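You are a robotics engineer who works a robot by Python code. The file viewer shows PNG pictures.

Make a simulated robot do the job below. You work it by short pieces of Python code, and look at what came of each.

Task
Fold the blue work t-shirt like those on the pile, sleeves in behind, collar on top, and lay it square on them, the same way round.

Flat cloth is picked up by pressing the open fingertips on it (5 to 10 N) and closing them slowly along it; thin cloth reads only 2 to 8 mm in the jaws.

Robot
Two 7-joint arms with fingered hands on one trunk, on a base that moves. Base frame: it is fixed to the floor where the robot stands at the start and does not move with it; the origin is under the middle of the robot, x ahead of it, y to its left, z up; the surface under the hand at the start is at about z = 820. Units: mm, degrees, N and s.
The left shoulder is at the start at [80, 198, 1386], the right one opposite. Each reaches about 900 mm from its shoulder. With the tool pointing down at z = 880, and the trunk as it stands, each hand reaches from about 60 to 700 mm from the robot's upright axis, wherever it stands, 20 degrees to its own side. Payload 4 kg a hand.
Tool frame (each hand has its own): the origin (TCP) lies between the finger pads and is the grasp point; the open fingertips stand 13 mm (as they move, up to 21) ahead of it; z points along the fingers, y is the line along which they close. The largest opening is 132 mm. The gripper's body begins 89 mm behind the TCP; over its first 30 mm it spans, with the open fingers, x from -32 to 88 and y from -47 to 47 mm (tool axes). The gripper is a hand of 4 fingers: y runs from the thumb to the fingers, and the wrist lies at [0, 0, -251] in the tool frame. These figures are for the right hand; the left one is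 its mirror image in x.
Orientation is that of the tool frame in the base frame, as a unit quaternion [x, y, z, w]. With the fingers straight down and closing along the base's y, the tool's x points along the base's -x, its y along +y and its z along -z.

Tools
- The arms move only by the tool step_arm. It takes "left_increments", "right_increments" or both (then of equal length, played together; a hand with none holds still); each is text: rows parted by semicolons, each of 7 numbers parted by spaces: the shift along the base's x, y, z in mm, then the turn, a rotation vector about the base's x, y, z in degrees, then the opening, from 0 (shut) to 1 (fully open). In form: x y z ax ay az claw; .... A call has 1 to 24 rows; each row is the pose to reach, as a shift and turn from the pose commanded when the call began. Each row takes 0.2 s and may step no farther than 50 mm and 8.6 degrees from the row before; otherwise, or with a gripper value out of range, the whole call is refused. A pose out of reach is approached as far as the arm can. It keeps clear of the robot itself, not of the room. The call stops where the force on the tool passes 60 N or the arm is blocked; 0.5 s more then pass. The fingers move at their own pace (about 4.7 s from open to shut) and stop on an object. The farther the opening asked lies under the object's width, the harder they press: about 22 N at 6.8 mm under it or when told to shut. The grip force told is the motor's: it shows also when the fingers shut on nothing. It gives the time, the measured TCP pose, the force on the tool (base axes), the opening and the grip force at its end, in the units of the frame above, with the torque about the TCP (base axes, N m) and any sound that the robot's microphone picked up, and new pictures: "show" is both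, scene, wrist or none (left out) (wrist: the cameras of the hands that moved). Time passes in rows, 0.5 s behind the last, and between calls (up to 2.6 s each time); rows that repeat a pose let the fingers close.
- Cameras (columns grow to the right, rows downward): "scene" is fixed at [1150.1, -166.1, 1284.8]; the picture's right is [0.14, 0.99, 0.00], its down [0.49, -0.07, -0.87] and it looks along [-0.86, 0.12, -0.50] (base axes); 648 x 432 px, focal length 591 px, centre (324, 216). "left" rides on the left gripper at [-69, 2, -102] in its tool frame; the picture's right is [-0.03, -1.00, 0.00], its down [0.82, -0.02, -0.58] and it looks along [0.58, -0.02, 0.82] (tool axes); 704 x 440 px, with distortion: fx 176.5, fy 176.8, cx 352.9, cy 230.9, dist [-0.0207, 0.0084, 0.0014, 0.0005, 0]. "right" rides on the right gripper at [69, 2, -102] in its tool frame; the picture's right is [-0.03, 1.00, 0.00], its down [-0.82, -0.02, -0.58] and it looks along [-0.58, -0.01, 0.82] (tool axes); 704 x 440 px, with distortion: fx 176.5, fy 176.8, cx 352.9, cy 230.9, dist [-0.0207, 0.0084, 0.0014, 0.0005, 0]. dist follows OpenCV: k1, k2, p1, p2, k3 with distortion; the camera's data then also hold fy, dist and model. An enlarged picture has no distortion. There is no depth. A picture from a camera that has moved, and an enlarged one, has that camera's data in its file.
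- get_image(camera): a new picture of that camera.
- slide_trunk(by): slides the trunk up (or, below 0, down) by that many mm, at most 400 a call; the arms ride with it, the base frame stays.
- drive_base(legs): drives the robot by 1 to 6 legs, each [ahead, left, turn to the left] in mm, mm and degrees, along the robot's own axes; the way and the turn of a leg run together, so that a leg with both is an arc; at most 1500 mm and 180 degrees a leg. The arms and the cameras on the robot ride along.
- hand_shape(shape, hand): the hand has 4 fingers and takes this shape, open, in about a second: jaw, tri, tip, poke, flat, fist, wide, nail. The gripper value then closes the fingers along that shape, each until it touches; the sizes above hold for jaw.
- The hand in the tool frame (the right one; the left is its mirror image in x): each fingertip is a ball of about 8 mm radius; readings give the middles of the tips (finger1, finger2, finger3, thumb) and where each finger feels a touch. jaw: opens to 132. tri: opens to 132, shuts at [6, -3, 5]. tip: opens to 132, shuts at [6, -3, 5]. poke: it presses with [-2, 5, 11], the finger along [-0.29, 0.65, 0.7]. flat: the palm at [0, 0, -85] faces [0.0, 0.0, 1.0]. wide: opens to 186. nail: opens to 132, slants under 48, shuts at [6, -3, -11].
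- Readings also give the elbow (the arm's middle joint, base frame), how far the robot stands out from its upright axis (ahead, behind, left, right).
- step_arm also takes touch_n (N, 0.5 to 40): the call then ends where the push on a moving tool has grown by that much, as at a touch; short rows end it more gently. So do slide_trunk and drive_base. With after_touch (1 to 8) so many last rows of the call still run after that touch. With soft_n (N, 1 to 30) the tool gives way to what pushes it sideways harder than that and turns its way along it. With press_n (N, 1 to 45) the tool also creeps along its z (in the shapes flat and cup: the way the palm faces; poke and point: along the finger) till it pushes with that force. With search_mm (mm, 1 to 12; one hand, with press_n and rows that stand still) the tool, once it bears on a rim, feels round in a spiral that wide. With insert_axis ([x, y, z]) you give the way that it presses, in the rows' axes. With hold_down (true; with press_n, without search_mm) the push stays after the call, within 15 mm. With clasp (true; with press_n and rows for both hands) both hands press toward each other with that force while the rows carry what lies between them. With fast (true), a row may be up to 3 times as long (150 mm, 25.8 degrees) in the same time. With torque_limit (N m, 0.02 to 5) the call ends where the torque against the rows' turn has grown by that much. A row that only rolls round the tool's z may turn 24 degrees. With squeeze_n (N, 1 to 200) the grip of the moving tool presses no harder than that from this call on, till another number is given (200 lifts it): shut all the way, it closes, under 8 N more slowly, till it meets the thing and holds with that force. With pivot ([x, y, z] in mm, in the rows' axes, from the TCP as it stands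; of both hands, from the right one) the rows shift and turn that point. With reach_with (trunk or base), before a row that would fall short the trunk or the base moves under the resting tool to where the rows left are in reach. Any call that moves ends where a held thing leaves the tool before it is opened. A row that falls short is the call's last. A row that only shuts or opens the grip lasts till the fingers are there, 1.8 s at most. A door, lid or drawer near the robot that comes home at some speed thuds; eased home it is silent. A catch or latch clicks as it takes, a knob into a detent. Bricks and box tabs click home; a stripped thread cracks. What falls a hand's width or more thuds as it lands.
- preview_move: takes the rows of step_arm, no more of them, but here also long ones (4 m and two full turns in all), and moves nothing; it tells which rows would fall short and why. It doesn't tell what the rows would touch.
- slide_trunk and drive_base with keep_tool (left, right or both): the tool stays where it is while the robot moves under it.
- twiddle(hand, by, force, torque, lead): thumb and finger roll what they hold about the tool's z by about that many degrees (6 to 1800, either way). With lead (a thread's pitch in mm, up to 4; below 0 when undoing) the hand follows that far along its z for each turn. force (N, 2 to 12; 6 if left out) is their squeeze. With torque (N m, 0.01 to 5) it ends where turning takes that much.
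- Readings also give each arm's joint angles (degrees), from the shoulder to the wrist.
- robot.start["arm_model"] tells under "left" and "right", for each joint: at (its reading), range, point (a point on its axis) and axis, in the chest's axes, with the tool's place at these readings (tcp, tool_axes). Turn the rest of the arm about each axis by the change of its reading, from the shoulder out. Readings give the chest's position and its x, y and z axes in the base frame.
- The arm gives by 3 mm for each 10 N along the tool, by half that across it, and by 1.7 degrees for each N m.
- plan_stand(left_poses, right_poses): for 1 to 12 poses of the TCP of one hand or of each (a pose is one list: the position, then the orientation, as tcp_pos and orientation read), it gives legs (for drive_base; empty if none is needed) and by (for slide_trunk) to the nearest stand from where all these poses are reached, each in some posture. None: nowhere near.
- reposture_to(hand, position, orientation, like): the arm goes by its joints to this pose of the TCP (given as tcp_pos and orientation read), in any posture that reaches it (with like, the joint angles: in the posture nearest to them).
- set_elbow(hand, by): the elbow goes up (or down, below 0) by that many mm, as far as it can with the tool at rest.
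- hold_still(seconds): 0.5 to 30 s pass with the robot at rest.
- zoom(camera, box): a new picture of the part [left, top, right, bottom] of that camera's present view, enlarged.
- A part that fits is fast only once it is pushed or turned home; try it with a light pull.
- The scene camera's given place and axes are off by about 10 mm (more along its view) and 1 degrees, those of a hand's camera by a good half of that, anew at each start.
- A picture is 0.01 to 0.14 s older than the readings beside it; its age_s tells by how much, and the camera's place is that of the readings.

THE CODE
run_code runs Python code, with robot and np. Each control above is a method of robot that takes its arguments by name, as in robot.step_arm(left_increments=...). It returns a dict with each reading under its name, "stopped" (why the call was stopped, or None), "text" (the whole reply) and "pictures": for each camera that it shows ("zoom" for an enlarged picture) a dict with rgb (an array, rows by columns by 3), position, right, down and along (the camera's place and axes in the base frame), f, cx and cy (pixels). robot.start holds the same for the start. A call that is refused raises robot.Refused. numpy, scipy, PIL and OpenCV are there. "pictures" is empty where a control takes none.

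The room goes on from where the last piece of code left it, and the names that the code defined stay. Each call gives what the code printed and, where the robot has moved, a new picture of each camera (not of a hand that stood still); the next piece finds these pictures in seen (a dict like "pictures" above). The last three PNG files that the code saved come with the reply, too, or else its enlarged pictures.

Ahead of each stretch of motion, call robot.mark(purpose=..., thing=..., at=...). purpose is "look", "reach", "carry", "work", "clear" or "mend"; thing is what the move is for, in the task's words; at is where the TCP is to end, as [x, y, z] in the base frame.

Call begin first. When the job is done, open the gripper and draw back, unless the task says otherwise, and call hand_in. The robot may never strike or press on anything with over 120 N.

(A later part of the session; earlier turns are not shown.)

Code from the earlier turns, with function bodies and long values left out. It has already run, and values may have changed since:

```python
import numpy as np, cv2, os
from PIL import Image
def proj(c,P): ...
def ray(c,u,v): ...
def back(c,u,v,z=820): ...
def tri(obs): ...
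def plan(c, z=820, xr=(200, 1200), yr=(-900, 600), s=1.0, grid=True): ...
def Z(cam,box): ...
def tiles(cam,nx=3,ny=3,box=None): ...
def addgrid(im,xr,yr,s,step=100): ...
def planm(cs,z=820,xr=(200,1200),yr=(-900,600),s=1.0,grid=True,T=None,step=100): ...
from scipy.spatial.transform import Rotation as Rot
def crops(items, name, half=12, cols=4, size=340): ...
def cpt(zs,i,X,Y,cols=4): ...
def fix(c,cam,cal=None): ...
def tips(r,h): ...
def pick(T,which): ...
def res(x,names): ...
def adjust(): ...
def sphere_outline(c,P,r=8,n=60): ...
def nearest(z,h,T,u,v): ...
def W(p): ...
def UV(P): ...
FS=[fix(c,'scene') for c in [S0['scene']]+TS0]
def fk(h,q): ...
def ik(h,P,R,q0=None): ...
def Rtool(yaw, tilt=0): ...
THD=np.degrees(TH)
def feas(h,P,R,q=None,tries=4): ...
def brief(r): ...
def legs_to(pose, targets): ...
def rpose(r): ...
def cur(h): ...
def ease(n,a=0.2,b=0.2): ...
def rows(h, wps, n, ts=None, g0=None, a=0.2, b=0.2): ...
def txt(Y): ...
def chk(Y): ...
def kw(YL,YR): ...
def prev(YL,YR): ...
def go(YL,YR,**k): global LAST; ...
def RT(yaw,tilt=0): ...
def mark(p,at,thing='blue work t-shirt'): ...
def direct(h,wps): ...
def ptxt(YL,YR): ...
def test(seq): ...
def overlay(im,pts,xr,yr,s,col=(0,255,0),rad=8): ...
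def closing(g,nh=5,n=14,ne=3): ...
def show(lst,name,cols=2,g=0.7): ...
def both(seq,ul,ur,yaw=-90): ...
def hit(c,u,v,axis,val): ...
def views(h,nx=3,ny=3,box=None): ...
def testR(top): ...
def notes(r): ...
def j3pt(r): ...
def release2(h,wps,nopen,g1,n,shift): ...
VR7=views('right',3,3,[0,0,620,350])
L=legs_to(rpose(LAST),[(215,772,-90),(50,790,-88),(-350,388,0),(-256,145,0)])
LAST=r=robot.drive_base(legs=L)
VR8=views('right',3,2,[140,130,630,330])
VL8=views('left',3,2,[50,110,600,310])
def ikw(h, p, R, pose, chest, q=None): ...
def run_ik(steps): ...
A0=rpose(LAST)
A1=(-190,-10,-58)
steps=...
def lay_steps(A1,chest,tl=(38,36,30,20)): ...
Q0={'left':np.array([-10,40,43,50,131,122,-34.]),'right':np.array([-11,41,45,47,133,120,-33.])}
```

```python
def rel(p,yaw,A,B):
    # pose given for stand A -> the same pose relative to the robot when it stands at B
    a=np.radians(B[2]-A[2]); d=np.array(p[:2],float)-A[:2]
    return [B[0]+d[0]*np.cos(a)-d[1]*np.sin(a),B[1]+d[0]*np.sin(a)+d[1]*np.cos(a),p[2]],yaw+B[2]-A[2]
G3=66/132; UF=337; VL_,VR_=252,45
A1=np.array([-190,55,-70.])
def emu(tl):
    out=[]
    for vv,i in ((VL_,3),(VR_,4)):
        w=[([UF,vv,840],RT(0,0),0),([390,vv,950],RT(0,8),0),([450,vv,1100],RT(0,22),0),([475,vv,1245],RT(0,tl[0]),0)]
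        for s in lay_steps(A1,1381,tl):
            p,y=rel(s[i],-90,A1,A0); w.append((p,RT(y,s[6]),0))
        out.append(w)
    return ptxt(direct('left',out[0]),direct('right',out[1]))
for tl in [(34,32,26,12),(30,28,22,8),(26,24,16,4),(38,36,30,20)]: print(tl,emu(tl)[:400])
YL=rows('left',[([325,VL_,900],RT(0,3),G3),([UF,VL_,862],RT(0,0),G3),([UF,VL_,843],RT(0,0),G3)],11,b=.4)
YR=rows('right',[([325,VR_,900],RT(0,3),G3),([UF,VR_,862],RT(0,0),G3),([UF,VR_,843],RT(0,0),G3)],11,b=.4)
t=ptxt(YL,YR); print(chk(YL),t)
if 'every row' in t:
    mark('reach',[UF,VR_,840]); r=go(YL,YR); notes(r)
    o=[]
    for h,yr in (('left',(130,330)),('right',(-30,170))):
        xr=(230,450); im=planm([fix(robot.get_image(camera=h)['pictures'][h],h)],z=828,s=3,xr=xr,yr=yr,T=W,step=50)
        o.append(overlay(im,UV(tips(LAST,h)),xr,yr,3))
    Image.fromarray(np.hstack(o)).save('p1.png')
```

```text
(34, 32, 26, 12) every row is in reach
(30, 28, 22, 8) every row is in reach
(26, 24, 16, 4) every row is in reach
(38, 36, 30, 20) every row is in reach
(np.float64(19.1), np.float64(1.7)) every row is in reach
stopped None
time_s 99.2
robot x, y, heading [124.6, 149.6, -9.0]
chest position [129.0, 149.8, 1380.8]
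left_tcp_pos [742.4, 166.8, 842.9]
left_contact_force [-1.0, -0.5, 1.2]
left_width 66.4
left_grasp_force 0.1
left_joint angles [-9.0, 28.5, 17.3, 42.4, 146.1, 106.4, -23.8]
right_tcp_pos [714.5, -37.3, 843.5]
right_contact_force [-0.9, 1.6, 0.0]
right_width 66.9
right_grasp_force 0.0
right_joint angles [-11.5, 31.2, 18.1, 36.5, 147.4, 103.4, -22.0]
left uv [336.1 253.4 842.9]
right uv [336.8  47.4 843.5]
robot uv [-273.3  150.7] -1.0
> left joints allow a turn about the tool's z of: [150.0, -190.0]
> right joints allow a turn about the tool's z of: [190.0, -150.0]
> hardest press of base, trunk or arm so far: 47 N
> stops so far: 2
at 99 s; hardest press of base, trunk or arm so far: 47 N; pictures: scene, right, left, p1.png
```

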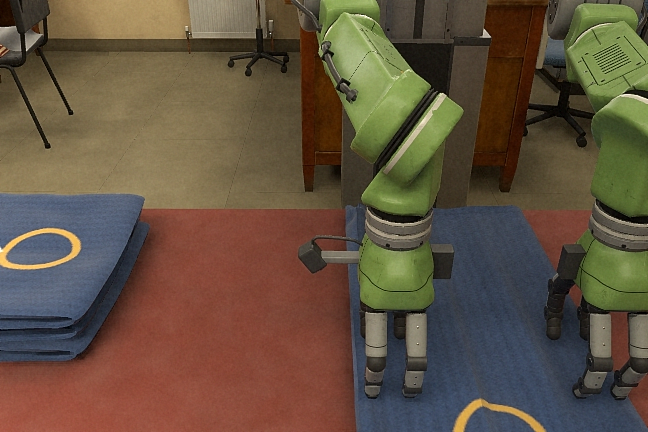

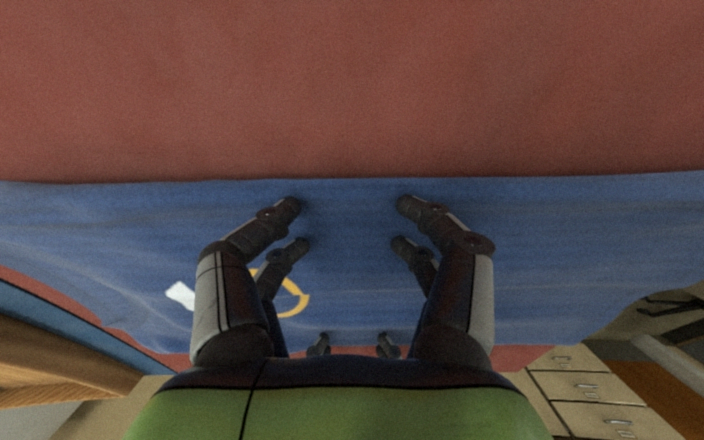

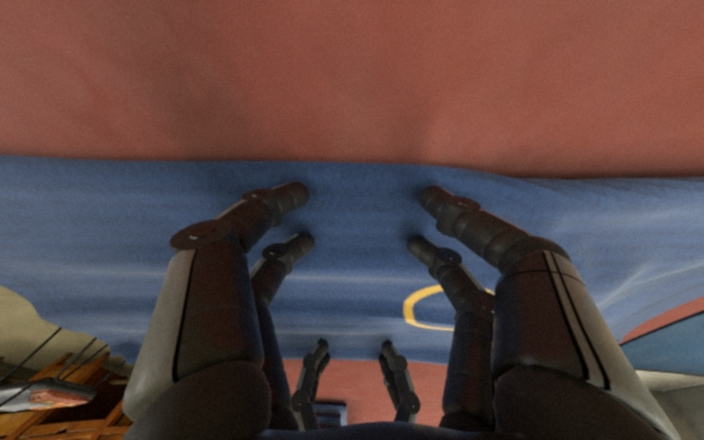

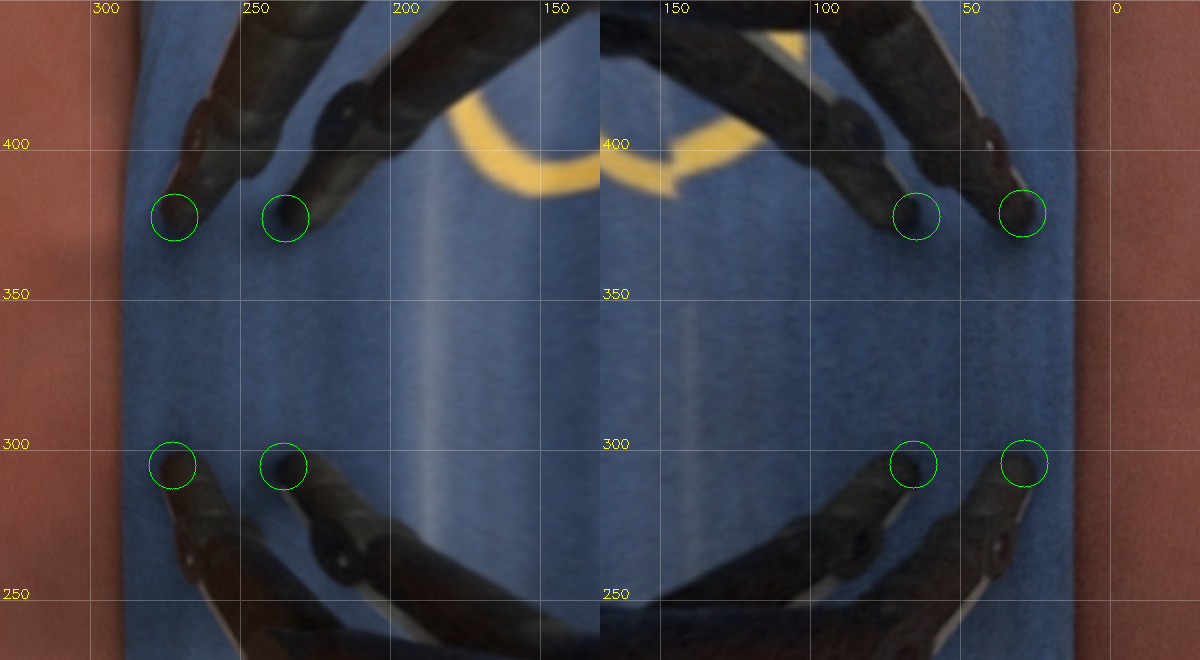

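```python
Y=closing(G3,nh=4,n=16,ne=3)
mark('reach',[UF,VR_,837]); r=go(Y,Y,press_n=8); notes(r)
show([('right',[260,150,440,290]),('left',[270,130,450,290]),('scene',[330,300,648,432]),('left',[280,270,440,400])],'z1.png',g=.6)
```

```text
stopped None
time_s 109.7
robot x, y, heading [124.6, 149.6, -9.0]
chest position [126.8, 150.3, 1380.9]
left_tcp_pos [743.7, 166.5, 835.5]
left_contact_force [-0.8, -0.6, 8.3]
left_width 14.1
left_grasp_force 22.5
left_joint angles [-9.0, 30.0, 15.3, 41.0, 147.4, 103.6, -22.5]
right_tcp_pos [715.8, -37.3, 835.3]
right_contact_force [0.6, 2.9, 7.8]
right_width 14.7
right_grasp_force 22.3
right_joint angles [-11.4, 32.8, 15.8, 35.4, 148.9, 100.4, -20.7]
left uv [337.4 253.3 835.5]
right uv [338.1  47.6 835.3]
robot uv [-273.3  150.7] -1.0
> left joints allow a turn about the tool's z of: [150.0, -190.0]
> right joints allow a turn about the tool's z of: [190.0, -150.0]
> hardest press of base, trunk or arm so far: 47 N
> stops so far: 2
at 110 s; hardest press of base, trunk or arm so far: 47 N; pictures: scene, right, left, z1.png
```

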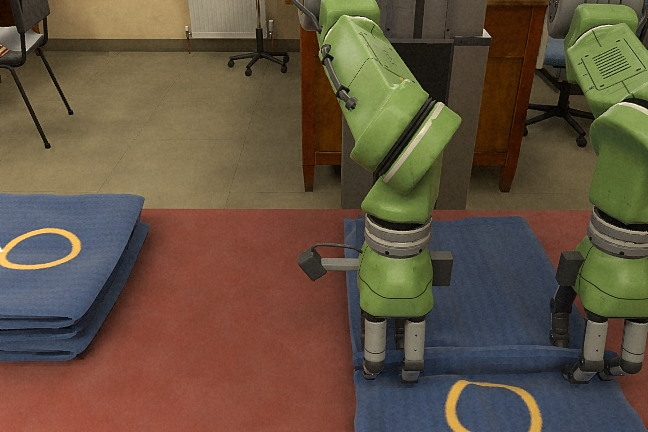

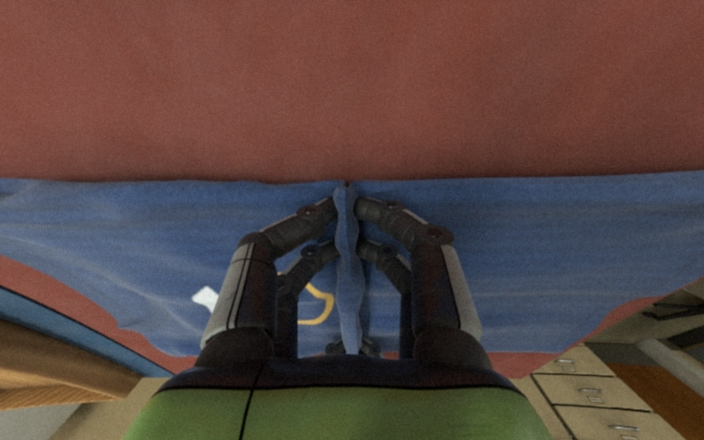

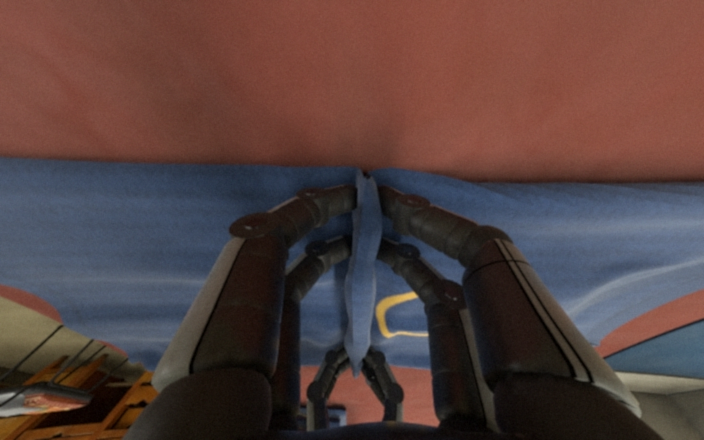

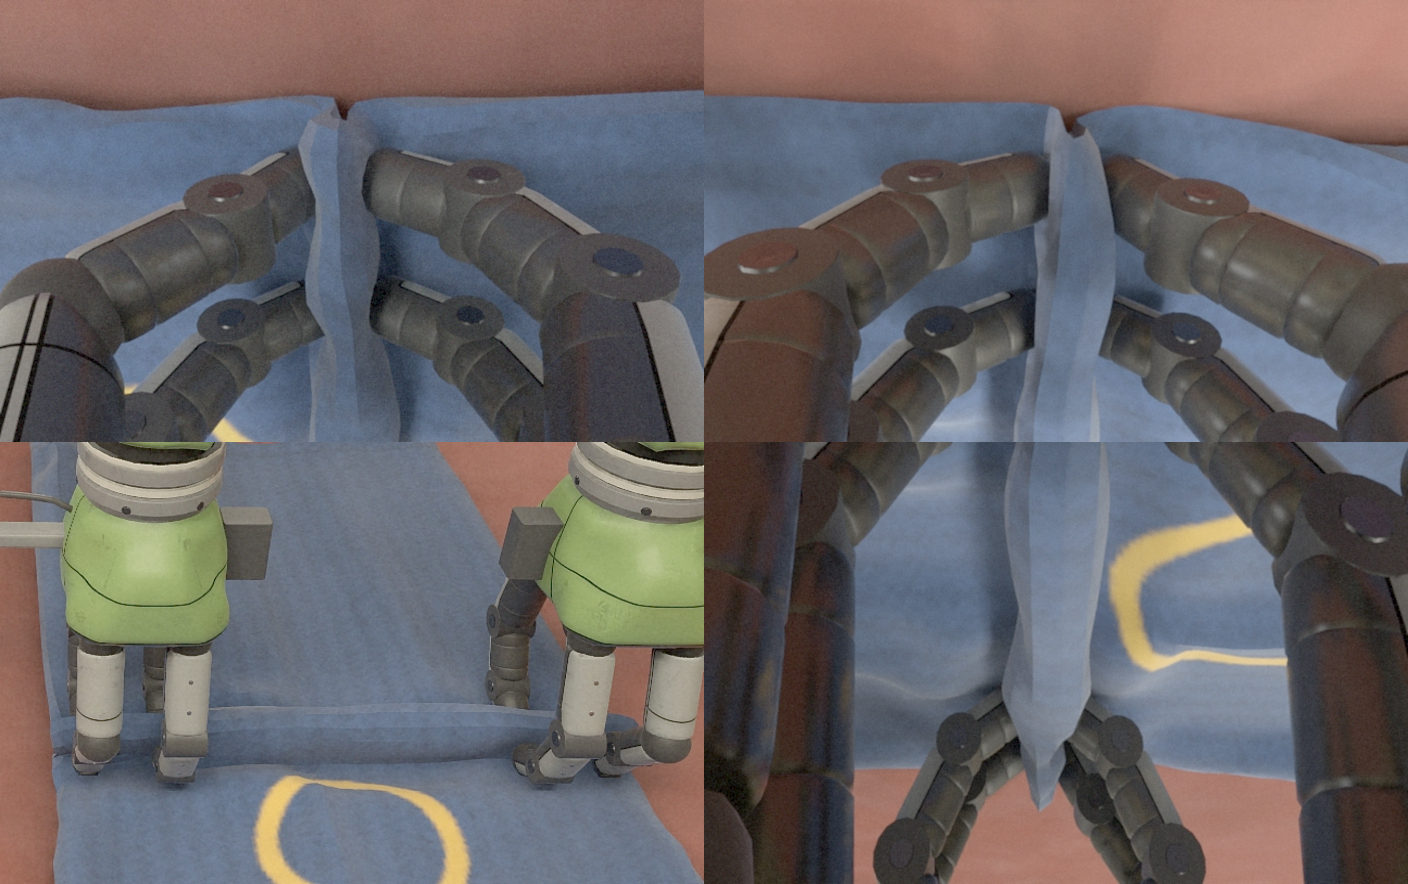

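```python
def pair(seq,vl,vr,yaw=0):
    return [([u,vl,z],RT(yaw,t),0) for u,z,t in seq],[([u,vr,z],RT(yaw,t),0) for u,z,t in seq]
wl,wr=pair([(345,865,0),(392,955,7),(450,1100,18),(478,1243,28)],255.5,45.5)
YL=rows('left',wl,24,g0=0,a=.2,b=.15); YR=rows('right',wr,24,g0=0,a=.2,b=.15)
t=ptxt(YL,YR); print(chk(YL),t)
if 'every row' in t:
    mark('work',[478,45.5,1243]); r=go(YL,YR); notes(r); j3pt(r)
    show([('right',[270,90,450,240]),('left',[260,80,440,230]),('right',[280,230,440,360]),('left',[270,240,440,400])],'z1.png',g=.6)
```

```text
(np.float64(20.9), np.float64(1.9)) every row is in reach
stopped None
time_s 115.7
robot x, y, heading [124.6, 149.6, -9.0]
chest position [129.9, 149.5, 1380.8]
left_tcp_pos [881.8, 149.0, 1239.5]
left_contact_force [-0.9, 0.6, -0.2]
left_width 13.0
left_grasp_force 22.2
left_joint angles [-8.3, 48.2, 39.1, 42.7, 129.7, 128.4, -38.2]
right_tcp_pos [851.9, -59.9, 1238.2]
right_contact_force [-0.8, -0.1, 0.4]
right_width 12.5
right_grasp_force 21.7
right_joint angles [-10.6, 49.5, 39.8, 38.5, 132.0, 124.8, -36.2]
left uv [ 476.6  255.1 1239.5]
right uv [ 476.    44.1 1238.2]
robot uv [-273.3  150.7] -1.0
> left joints allow a turn about the tool's z of: [140.0, -220.0]
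> right joints allow a turn about the tool's z of: [210.0, -140.0]
> hardest press of base, trunk or arm so far: 47 N
> stops so far: 2
left J3 point [ 203.  180. -112.]
right J3 point [ 205. -174. -109.]
at 116 s; hardest press of base, trunk or arm so far: 47 N; pictures: scene, right, left, z1.png
```

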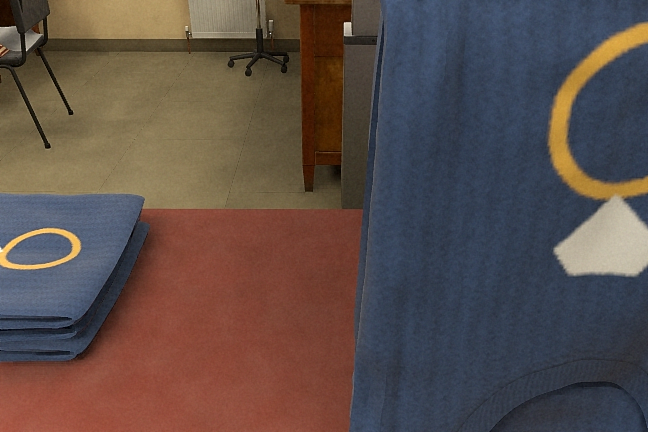

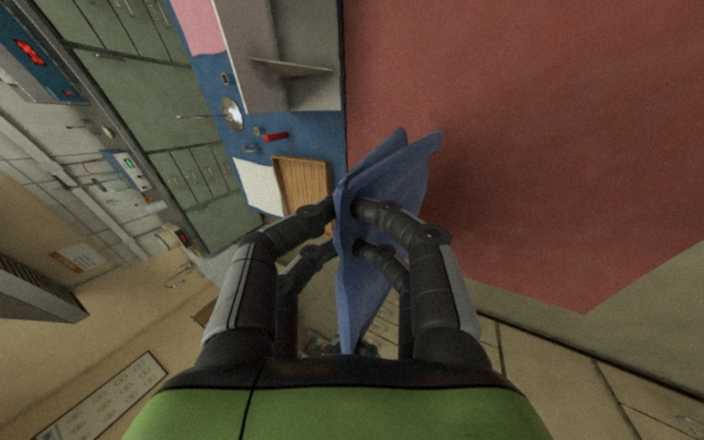

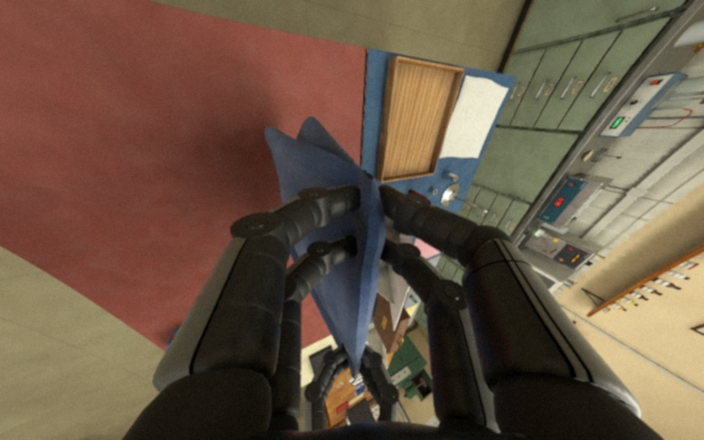

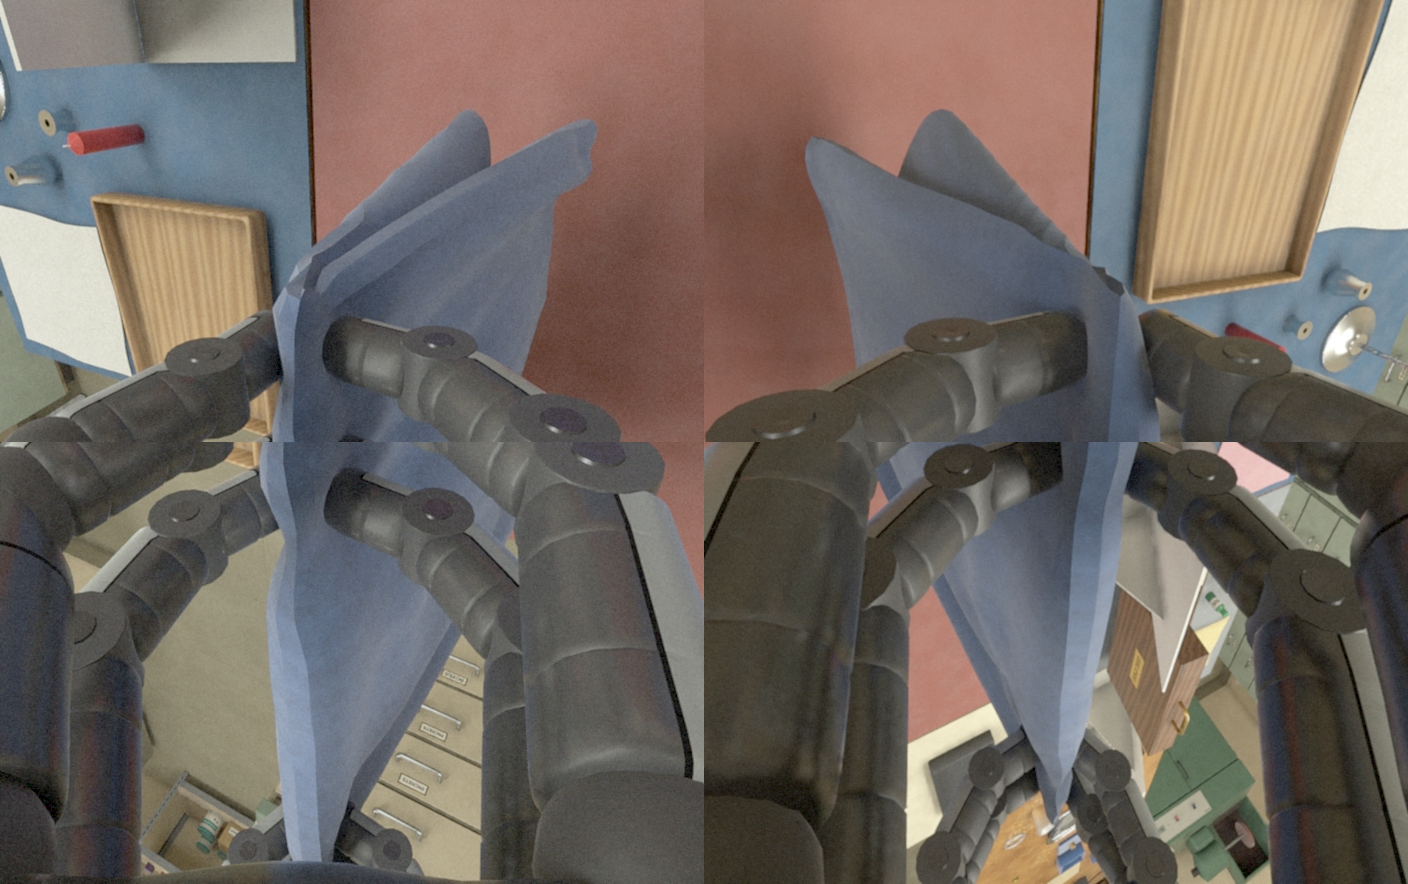

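```python
za=fix(Z('right',[270,90,450,240]),'right'); zb=fix(Z('left',[260,80,440,230]),'left')
print('R shoulder',hit(za,473,113,2,925),'R hem',hit(za,590,123,2,918),'L shoulder',hit(zb,943-704,111,2,925),'L hem',hit(zb,812-704,141,2,918))
sc=fix(seen['scene'],'scene'); print('diamond top',hit(sc,603,275,0,500),'neck',hit(sc,590,360,0,500))
L=legs_to(rpose(LAST),[tuple(A1)]); print(L)
p,_=rel(UV(np.array(LAST['right_tcp_pos'])),0,rpose(LAST),A1)
mark('carry',p); LAST=r=robot.drive_base(legs=L); brief(r); notes(r)
```

```text
R shoulder [523.4   4.1 925. ] R hem [448.5   8.1 918. ] L shoulder [538.6 302.5 925. ] L hem [455.6 285.2 918. ]
diamond top [ 500.   147.1 1062. ] neck [500.  155.1 992.5]
[[131.2, -31.4, -69.0]]
stopped None
time_s 119.9
robot x, y, heading [194.1, 44.6, -77.9]
chest position [195.5, 39.0, 1380.8]
left_tcp_pos [467.6, -662.1, 1239.5]
left_contact_force [0.5, 0.9, 1.3]
left_width 12.6
left_grasp_force 22.1
left_joint angles [-8.3, 48.1, 39.1, 42.7, 129.6, 128.4, -38.0]
right_tcp_pos [262.1, -709.4, 1238.5]
right_contact_force [0.2, -0.2, -3.0]
right_width 12.3
right_grasp_force 21.9
right_joint angles [-10.7, 49.4, 39.9, 38.4, 131.9, 124.9, -36.1]
left uv [ 178.9 -605.6 1239.5]
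right uv [ -18.1 -680.9 1238.5]
robot uv [-190.    56.4] -69.9
> hardest press of base, trunk or arm so far: 47 N
> stops so far: 2
at 120 s; hardest press of base, trunk or arm so far: 47 N; pictures: scene, right, left, 402_zoom.png, 403_zoom.png
```

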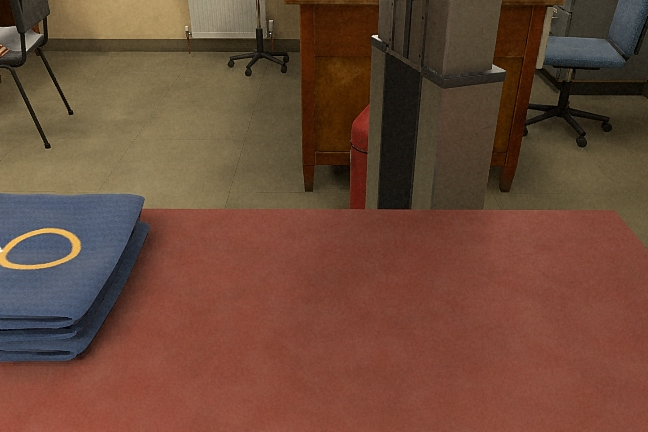

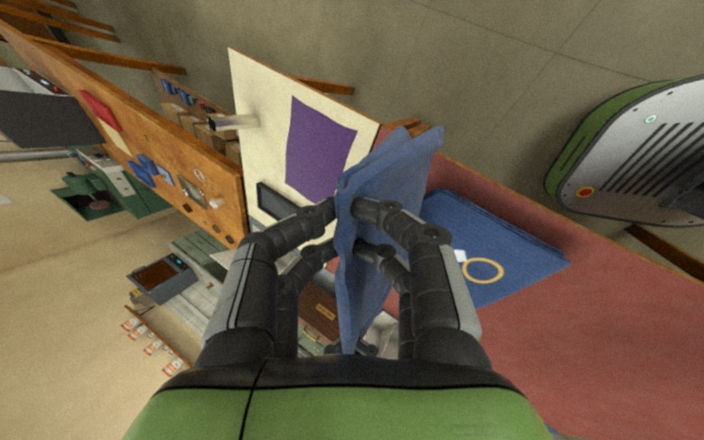

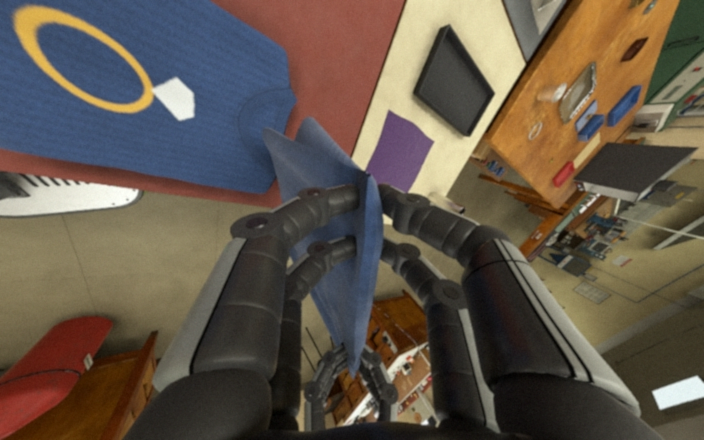

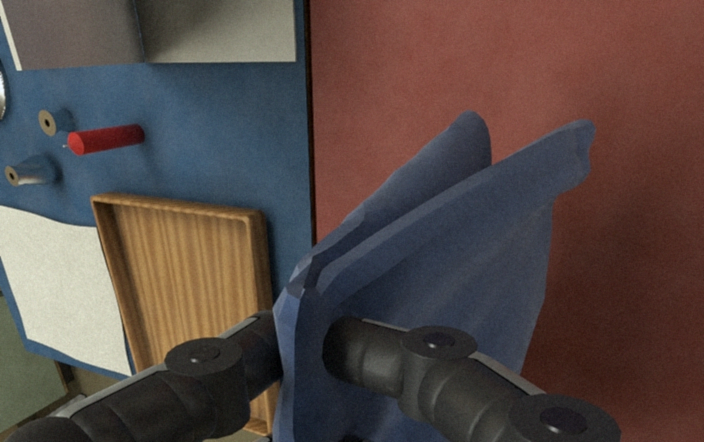

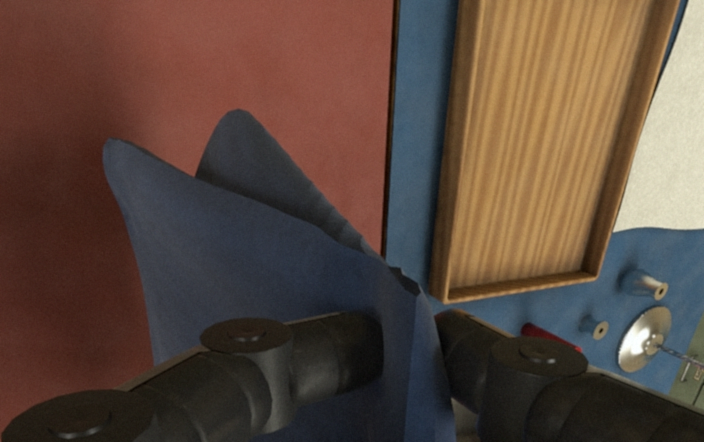

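```python
S9=dict(seen)
VL9=views('left',2,2,[0,0,320,220]); VR9=views('right',1,1,[410,170,590,320])
Image.fromarray(np.hstack([planm(v,z=872,s=1.6,xr=(0,400),yr=(-670,-230),T=W,step=50) for v in (VL9,VR9)])).save('p1.png')
def diamond_ring(cs):
    out=[]
    for c in cs:
        im=c['rgb'].astype(int); m=(im[...,0]>150)&(im[...,1]>110)&(im[...,0]-im[...,2]>60)&(im[...,1]-im[...,2]>35)
        out.append(m)
    return out
for name,v in (('L9',VL9),('R9',VR9),('R7',VR7),('scene',FS)):
    for z in (872,878,884):
        im=planm(v,z=z,s=1,xr=(100,280),yr=(-440,-280),T=W,grid=False).astype(int)
        m=(im[...,0]>130)&(im[...,0]-im[...,2]>45)&(im[...,1]-im[...,2]>25); ii,jj=np.nonzero(m)
        print(name,z,'ring u',280-ii.max(),280-ii.min(),'v',-280-jj.min(),-280-jj.max())
```

```text
L9 872 ring u 140 232 v -328 -422
L9 878 ring u 142 232 v -331 -423
L9 884 ring u 143 232 v -334 -425
R9 872 ring u 142 233 v -329 -422
R9 878 ring u 138 229 v -333 -425
R9 884 ring u 135 224 v -338 -428
R7 872 ring u 141 232 v -311 -411
R7 878 ring u 142 230 v -299 -396
R7 884 ring u 142 228 v -287 -381
scene 872 ring u 135 227 v -321 -417
scene 878 ring u 145 236 v -316 -411
scene 884 ring u 155 244 v -312 -405
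at 121 s; hardest press of base, trunk or arm so far: 47 N; pictures: p1.png
```

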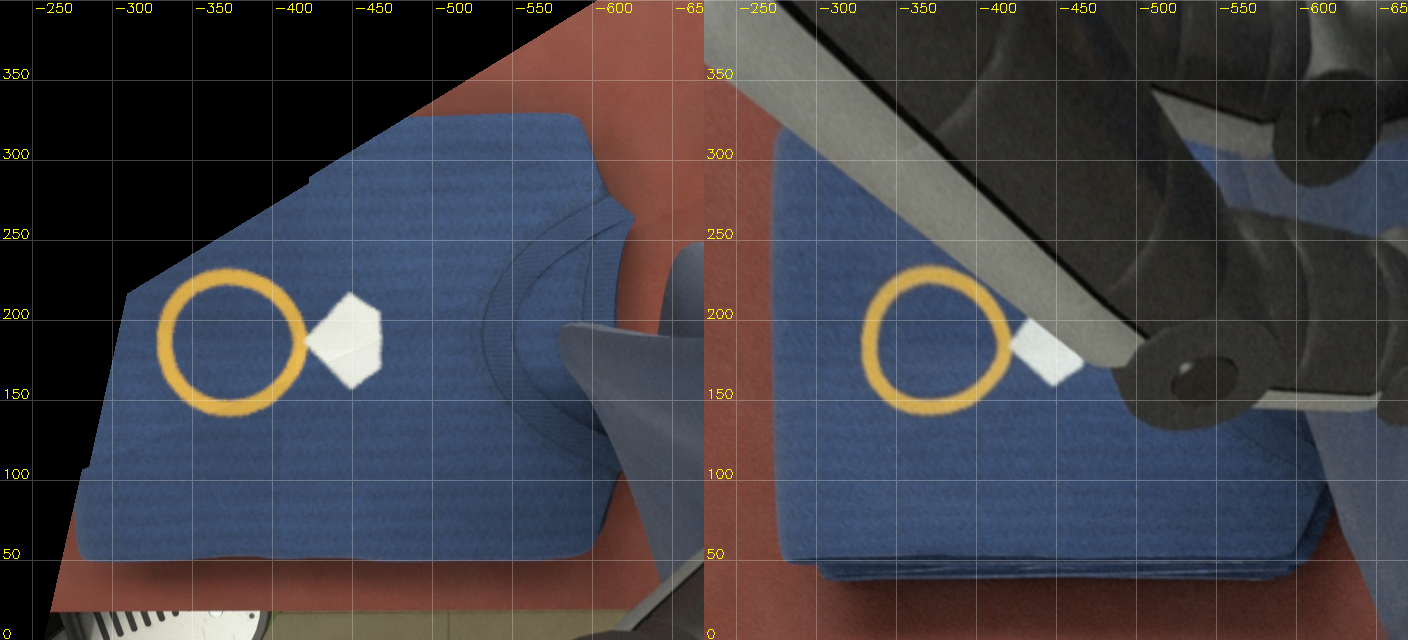

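```python
UC=188; HS=105.5
def lay(seq):
    wl=[];wr=[]
    for uc,v,z,yaw,t in seq:
        a=np.radians(yaw); d=HS*np.array([-np.sin(a),np.cos(a)])
        wl.append(([uc+d[0],v+d[1],z],RT(yaw,t),0)); wr.append(([uc-d[0],v-d[1],z],RT(yaw,t),0))
    return wl,wr
seq=[(140,-646,1232,-82,31),(UC,-644,1205,-90,33),(UC,-636,1176,-90,33),(UC,-598,1166,-90,32),(UC,-553,1150,-90,30),(UC,-495,1102,-90,27)]
wl,wr=lay(seq)
ts=np.array([0,.2,.41,.52,.64,.78,1])
YL=rows('left',wl,24,ts=ts,g0=0,a=.15,b=.12); YR=rows('right',wr,24,ts=ts,g0=0,a=.15,b=.12)
t=ptxt(YL,YR); print(chk(YL),chk(YR),t)
A=rpose(LAST)
run_ik([(str(i),A,1381,wl[i][0],wr[i][0],s[3],s[4]) for i,s in enumerate(seq)])
print(np.round(np.linalg.norm((YL[:,:3]+cur('left')[0])-(YR[:,:3]+cur('right')[0]),axis=1),1))
```

```text
(np.float64(17.5), np.float64(3.3)) (np.float64(17.5), np.float64(3.2)) every row is in reach
left 0 0.0 [ 795.  172. 1232.] [  0.  58.  27.  38. 149. 113. -47.] [221. 198. -89.]
left 1 0.0 [ 824.  214. 1205.] [  6.  66.  16.  31. 163. 100. -55.] [232. 213. -67.]
left 2 0.0 [ 816.  217. 1176.] [  6.  60.  18.  35. 163. 100. -55.] [224. 213. -83.]
left 3 0.0 [ 781.  230. 1166.] [  8.  48.  27.  44. 159. 110. -59.] [ 204.  214. -111.]
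left 4 0.0 [ 738.  245. 1150.] [  9.  37.  35.  51. 154. 119. -65.] [ 180.  214. -133.]
left 5 0.0 [ 684.  265. 1102.] [ 12.  24.  41.  59. 151. 124. -70.] [ 145.  212. -154.]
right 0 0.0 [ 751.  -34. 1232.] [-19.  53.  33.  38. 124. 119. -15.] [ 207. -153. -100.]
right 1 0.0 [ 751.   16. 1205.] [-26.  59.  24.  35. 120. 113.   2.] [ 209. -135.  -87.]
right 2 0.0 [ 744.   18. 1176.] [-26.  54.  24.  38. 120. 112.   4.] [ 201. -138.  -98.]
right 3 0.0 [ 708.   31. 1166.] [-29.  45.  31.  43. 116. 119.   1.] [ 184. -140. -118.]
right 4 0.0 [ 666.   47. 1150.] [-32.  37.  38.  47. 112. 126.  -2.] [ 165. -145. -134.]
right 5 0.0 [ 611.   67. 1102.] [-36.  26.  42.  53. 110. 131.  -1.] [ 139. -155. -151.]
[210.7 210.4 210.3 210.5 210.8 211.  211.  210.8 210.8 210.9 211.1 211.
 211.  211.  211.  211.  211.  211.  211.  211.  211.  211.  211.  211. ]
at 121 s; hardest press of base, trunk or arm so far: 47 N; pictures: scene
```

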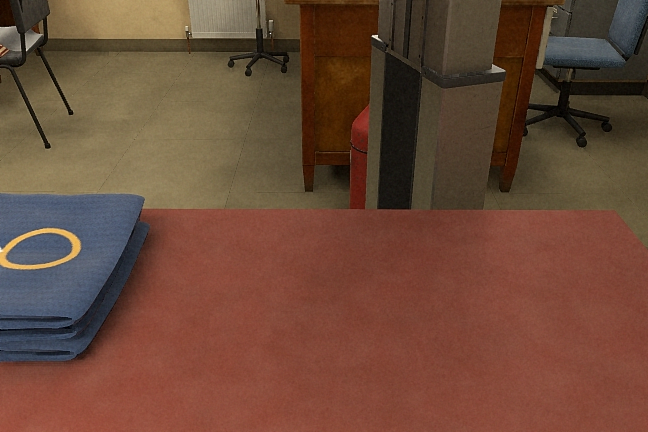

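```python
seq=[(140,-644,1232,-82,28),(UC,-638,1205,-90,28),(UC,-632,1177,-90,28),(UC,-596,1166,-90,28),(UC,-553,1150,-90,28),(UC,-495,1102,-90,27)]
wl,wr=lay(seq)
YL=rows('left',wl,24,ts=ts,g0=0,a=.15,b=.12); YR=rows('right',wr,24,ts=ts,g0=0,a=.15,b=.12)
t=ptxt(YL,YR); print(chk(YL),chk(YR),t)
seq2=[(UC,-400,1008,-90,22),(UC,-325,933,-90,17),(UC,-293,897,-90,14)]
wl2,wr2=lay(seq+seq2)
run_ik([(str(i),A,1381,wl2[i][0],wr2[i][0],s[3],s[4]) for i,s in enumerate(seq+seq2)])
print(ptxt(direct('left',wl2),direct('right',wr2)))
```

```text
(np.float64(17.0), np.float64(3.2)) (np.float64(17.0), np.float64(3.1)) every row is in reach
left 0 0.0 [ 793.  173. 1232.] [ -0.  62.  25.  34. 148. 114. -48.] [227. 198. -79.]
left 1 0.0 [ 818.  216. 1205.] [  5.  74.  10.  26. 160. 102. -56.] [240. 213. -46.]
left 2 0.0 [ 812.  218. 1177.] [  6.  68.  13.  30. 160. 102. -56.] [234. 213. -63.]
left 3 0.0 [ 779.  230. 1166.] [  7.  53.  24.  40. 155. 113. -61.] [ 212.  214. -101.]
left 4 0.0 [ 738.  245. 1150.] [  9.  40.  33.  50. 152. 121. -66.] [ 186.  215. -129.]
left 5 0.0 [ 684.  265. 1102.] [ 12.  24.  39.  61. 150. 125. -70.] [ 147.  212. -153.]
left 6 0.0 [ 595.  298. 1008.] [ 17.   5.  41.  72. 149. 126. -77.] [  94.  202. -167.]
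left 7 0.0 [524. 323. 933.] [ 22.  -5.  39.  78. 149. 122. -81.] [  64.  192. -167.]
left 8 0.0 [494. 334. 897.] [ 24.  -8.  38.  78. 149. 119. -82.] [  57.  188. -166.]
right 0 0.0 [ 749.  -34. 1232.] [-19.  57.  31.  35. 124. 121. -16.] [ 212. -152.  -92.]
right 1 0.0 [ 746.   18. 1205.] [-25.  64.  21.  31. 122. 116.   1.] [ 216. -135.  -74.]
right 2 0.0 [ 740.   20. 1177.] [-25.  59.  22.  34. 122. 115.   2.] [ 210. -136.  -86.]
right 3 0.0 [ 706.   32. 1166.] [-28.  49.  30.  40. 117. 122.  -1.] [ 191. -139. -111.]
right 4 0.0 [ 666.   47. 1150.] [-31.  38.  37.  46. 112. 128.  -3.] [ 169. -144. -131.]
right 5 0.0 [ 611.   67. 1102.] [-36.  26.  41.  54. 110. 131.  -1.] [ 139. -155. -151.]
right 6 0.0 [ 522.   99. 1008.] [-43.  13.  39.  63. 112. 131.   8.] [ 107. -172. -163.]
right 7 0.0 [452. 125. 933.] [-49.   8.  34.  67. 119. 127.  20.] [  94. -181. -166.]
right 8 0.0 [422. 136. 897.] [-51.   7.  30.  67. 124. 123.  26.] [  92. -182. -166.]
every row is in reach
at 121 s; hardest press of base, trunk or arm so far: 47 N; pictures: scene
```

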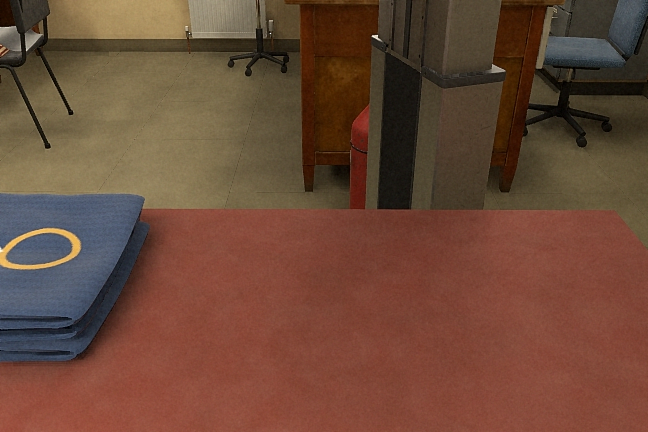

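```python
seq=[(140,-642,1232,-82,29),(UC,-635,1207,-90,30),(UC,-629,1181,-90,30),(UC,-594,1167,-90,29),(UC,-551,1150,-90,28),(UC,-495,1102,-90,27)]
wl,wr=lay(seq)
YL=rows('left',wl,24,ts=ts,g0=0,a=.15,b=.12); YR=rows('right',wr,24,ts=ts,g0=0,a=.15,b=.12)
t=ptxt(YL,YR); print(chk(YL),chk(YR),t)
if 'every row' in t:
    mark('carry',[UC-HS,-495,1102]); r=go(YL,YR); notes(r); j3pt(r)
    show([('right',[230,90,470,260]),('left',[230,70,470,240])],'z1.png',g=.6)
```

```text
(np.float64(16.8), np.float64(3.2)) (np.float64(16.8), np.float64(3.1)) every row is in reach
stopped None
time_s 127.3
robot x, y, heading [194.1, 44.6, -77.9]
chest position [196.0, 40.1, 1380.8]
left_tcp_pos [596.2, -569.2, 1102.3]
left_contact_force [-0.5, 0.9, 0.7]
left_width 12.3
left_grasp_force 21.6
left_joint angles [12.2, 22.5, 42.3, 59.4, 150.4, 125.2, -70.4]
right_tcp_pos [386.8, -539.7, 1101.5]
right_contact_force [-0.2, -1.1, 1.1]
right_width 12.2
right_grasp_force 22.2
right_joint angles [-35.7, 24.9, 42.5, 54.4, 108.9, 132.0, -2.0]
left uv [ 293.3 -495.8 1102.3]
right uv [  81.9 -495.6 1101.5]
robot uv [-190.    56.4] -69.9
> left joints allow a turn about the tool's z of: [100.0, -240.0]
> right joints allow a turn about the tool's z of: [180.0, -190.0]
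> hardest press of base, trunk or arm so far: 47 N
> stops so far: 2
left J3 point [ 142.  211. -155.]
right J3 point [ 137. -156. -152.]
at 128 s; hardest press of base, trunk or arm so far: 47 N; pictures: scene, right, left, z1.png
```

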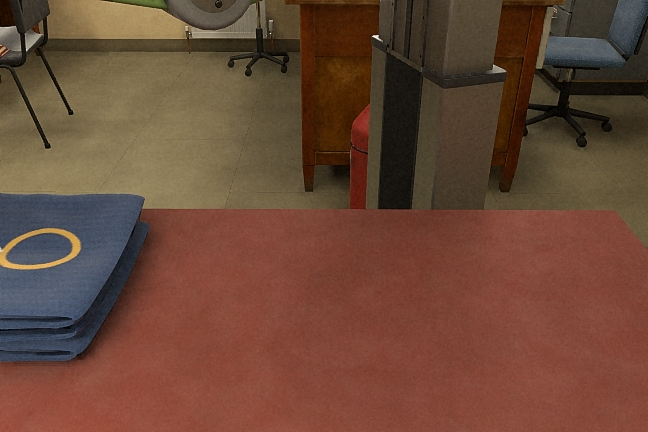

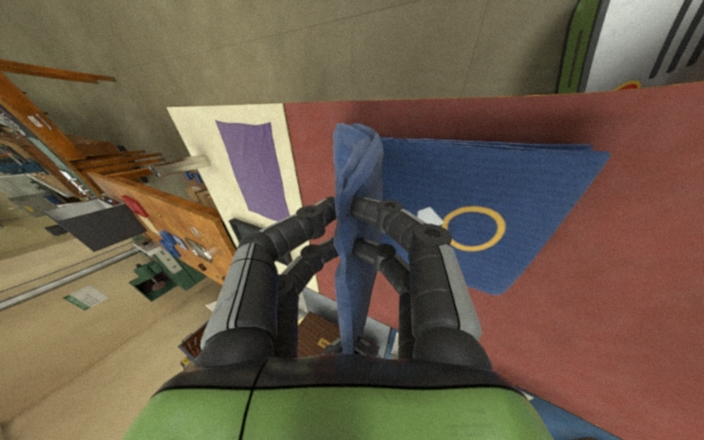

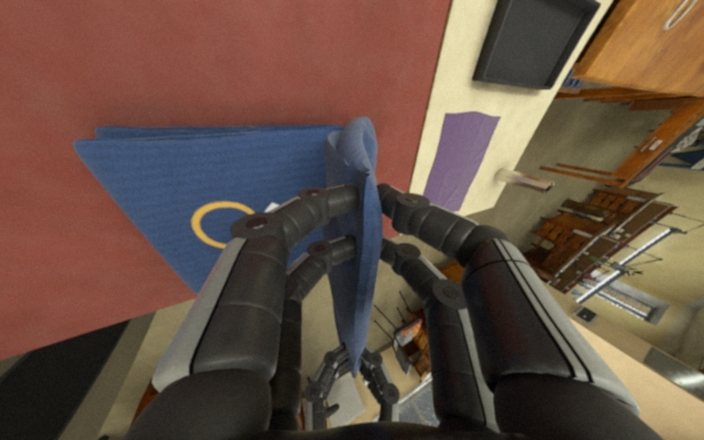

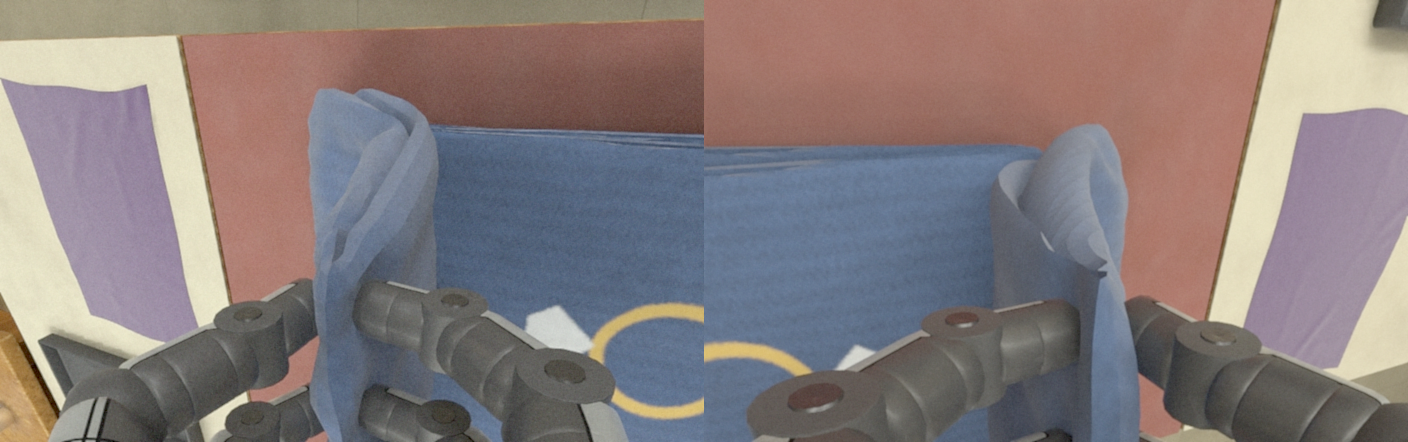

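```python
za=fix(Z('right',[310,105,410,185]),'right'); zb=fix(Z('left',[305,100,405,180]),'left')
Image.fromarray(np.hstack([np.clip(255*(z['rgb']/255.)**.6,0,255).astype(np.uint8) for z in (za,zb)])).save('z1.png')
VR=views('right',2,1,[300,100,620,300]); VL=views('left',2,1,[60,100,400,300])
Image.fromarray(np.hstack([planm(v,z=877,s=1.6,xr=(0,400),yr=(-670,-230),T=W,step=50) for v in (VL,VR)])).save('p1.png')
print(UV(za['position']),UV(zb['position']))
```

```text
[   5.35036364 -444.32268732 1195.84291439] [ 355.05159081 -446.14469314 1182.61321922]
at 128 s; hardest press of base, trunk or arm so far: 47 N; pictures: z1.png, p1.png
```

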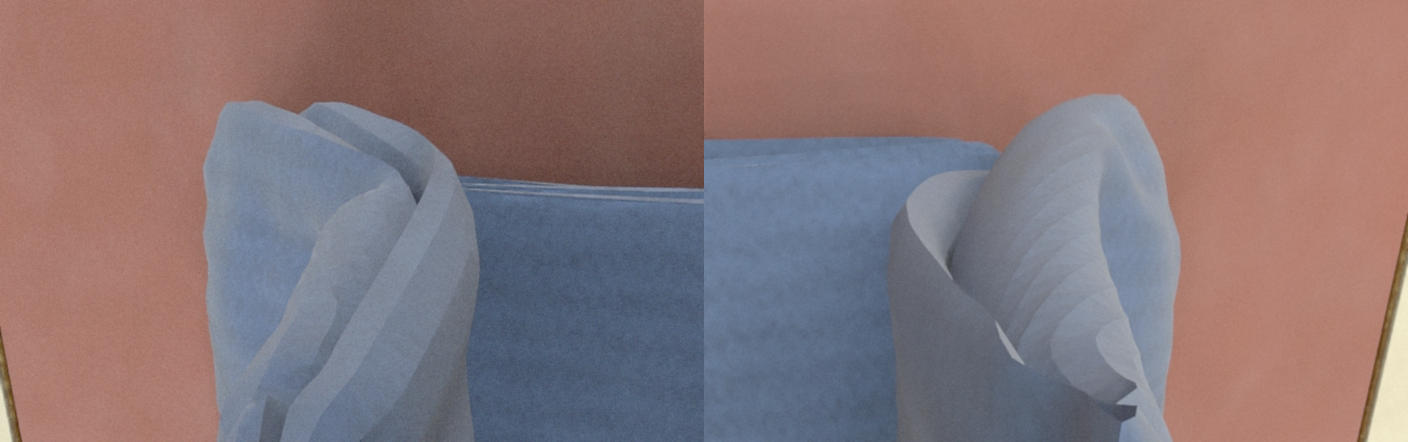

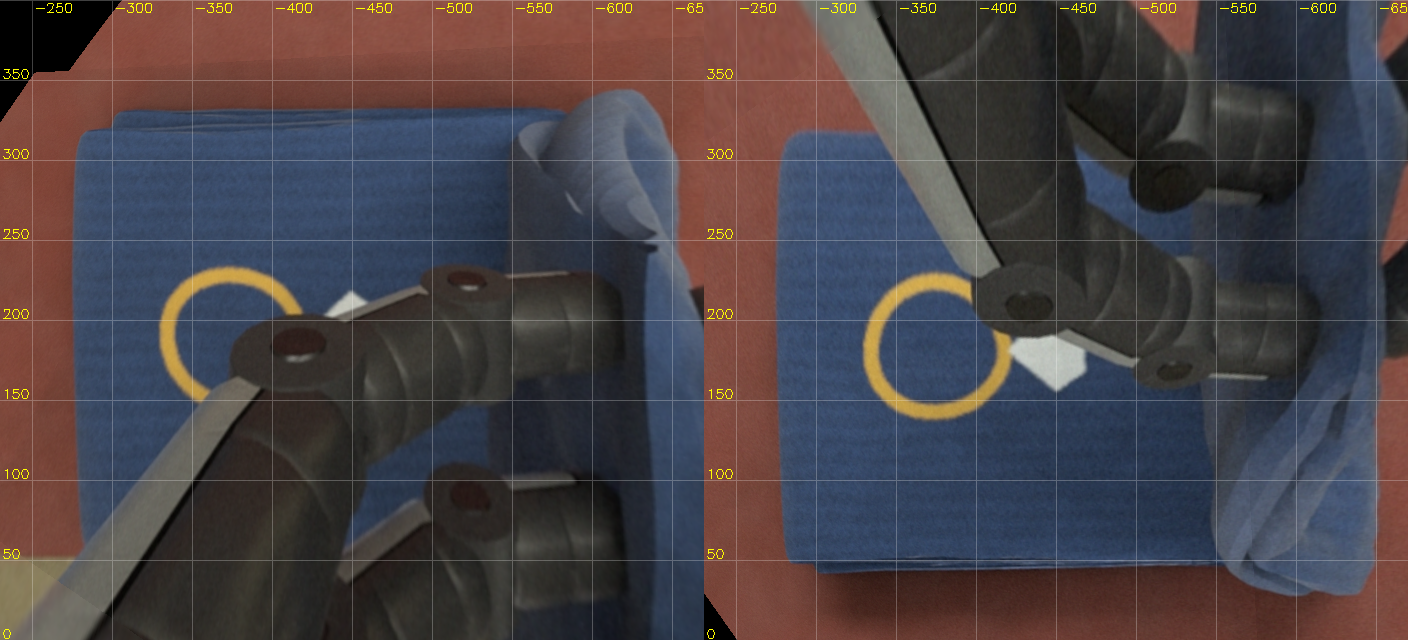

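```python
seq2=[(UC+1,-400,1010,-90,22),(UC+1,-326,936,-90,17),(UC+1,-293,902,-90,14)]
wl,wr=lay(seq2)
YL=rows('left',wl,20,g0=0,a=.15,b=.25); YR=rows('right',wr,20,g0=0,a=.15,b=.25)
t=ptxt(YL,YR); print(chk(YL),chk(YR),t)
if 'every row' in t:
    mark('carry',[UC-HS,-293,902]); r=go(YL,YR); notes(r); j3pt(r)
    show([('right',[0,100,420,360]),('left',[300,60,704,360]),('scene',[0,130,220,380]),('right',[270,130,430,260])],'z1.png',g=.6)
```

```text
(np.float64(16.7), np.float64(0.9)) (np.float64(16.6), np.float64(0.9)) every row is in reach
stopped None
time_s 132.8
robot x, y, heading [194.1, 44.6, -77.9]
chest position [195.3, 41.9, 1380.9]
left_tcp_pos [624.5, -368.4, 903.1]
left_contact_force [0.1, -0.6, 3.1]
left_width 11.7
left_grasp_force 22.7
left_joint angles [24.0, -10.9, 41.9, 76.6, 148.9, 119.9, -83.2]
right_tcp_pos [416.5, -339.1, 903.5]
right_contact_force [1.6, -1.0, 3.0]
right_width 12.2
right_grasp_force 22.4
right_joint angles [-51.7, 6.6, 30.5, 68.3, 122.4, 124.9, 24.8]
left uv [ 293.5 -293.   903.1]
right uv [  83.5 -292.8  903.5]
robot uv [-190.    56.4] -69.9
> left joints allow a turn about the tool's z of: [90.0, -260.0]
> right joints allow a turn about the tool's z of: [150.0, -210.0]
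> hardest press of base, trunk or arm so far: 47 N
> stops so far: 2
left J3 point [  50.  185. -165.]
right J3 point [  91. -182. -167.]
at 133 s; hardest press of base, trunk or arm so far: 47 N; pictures: scene, right, left, z1.png
```

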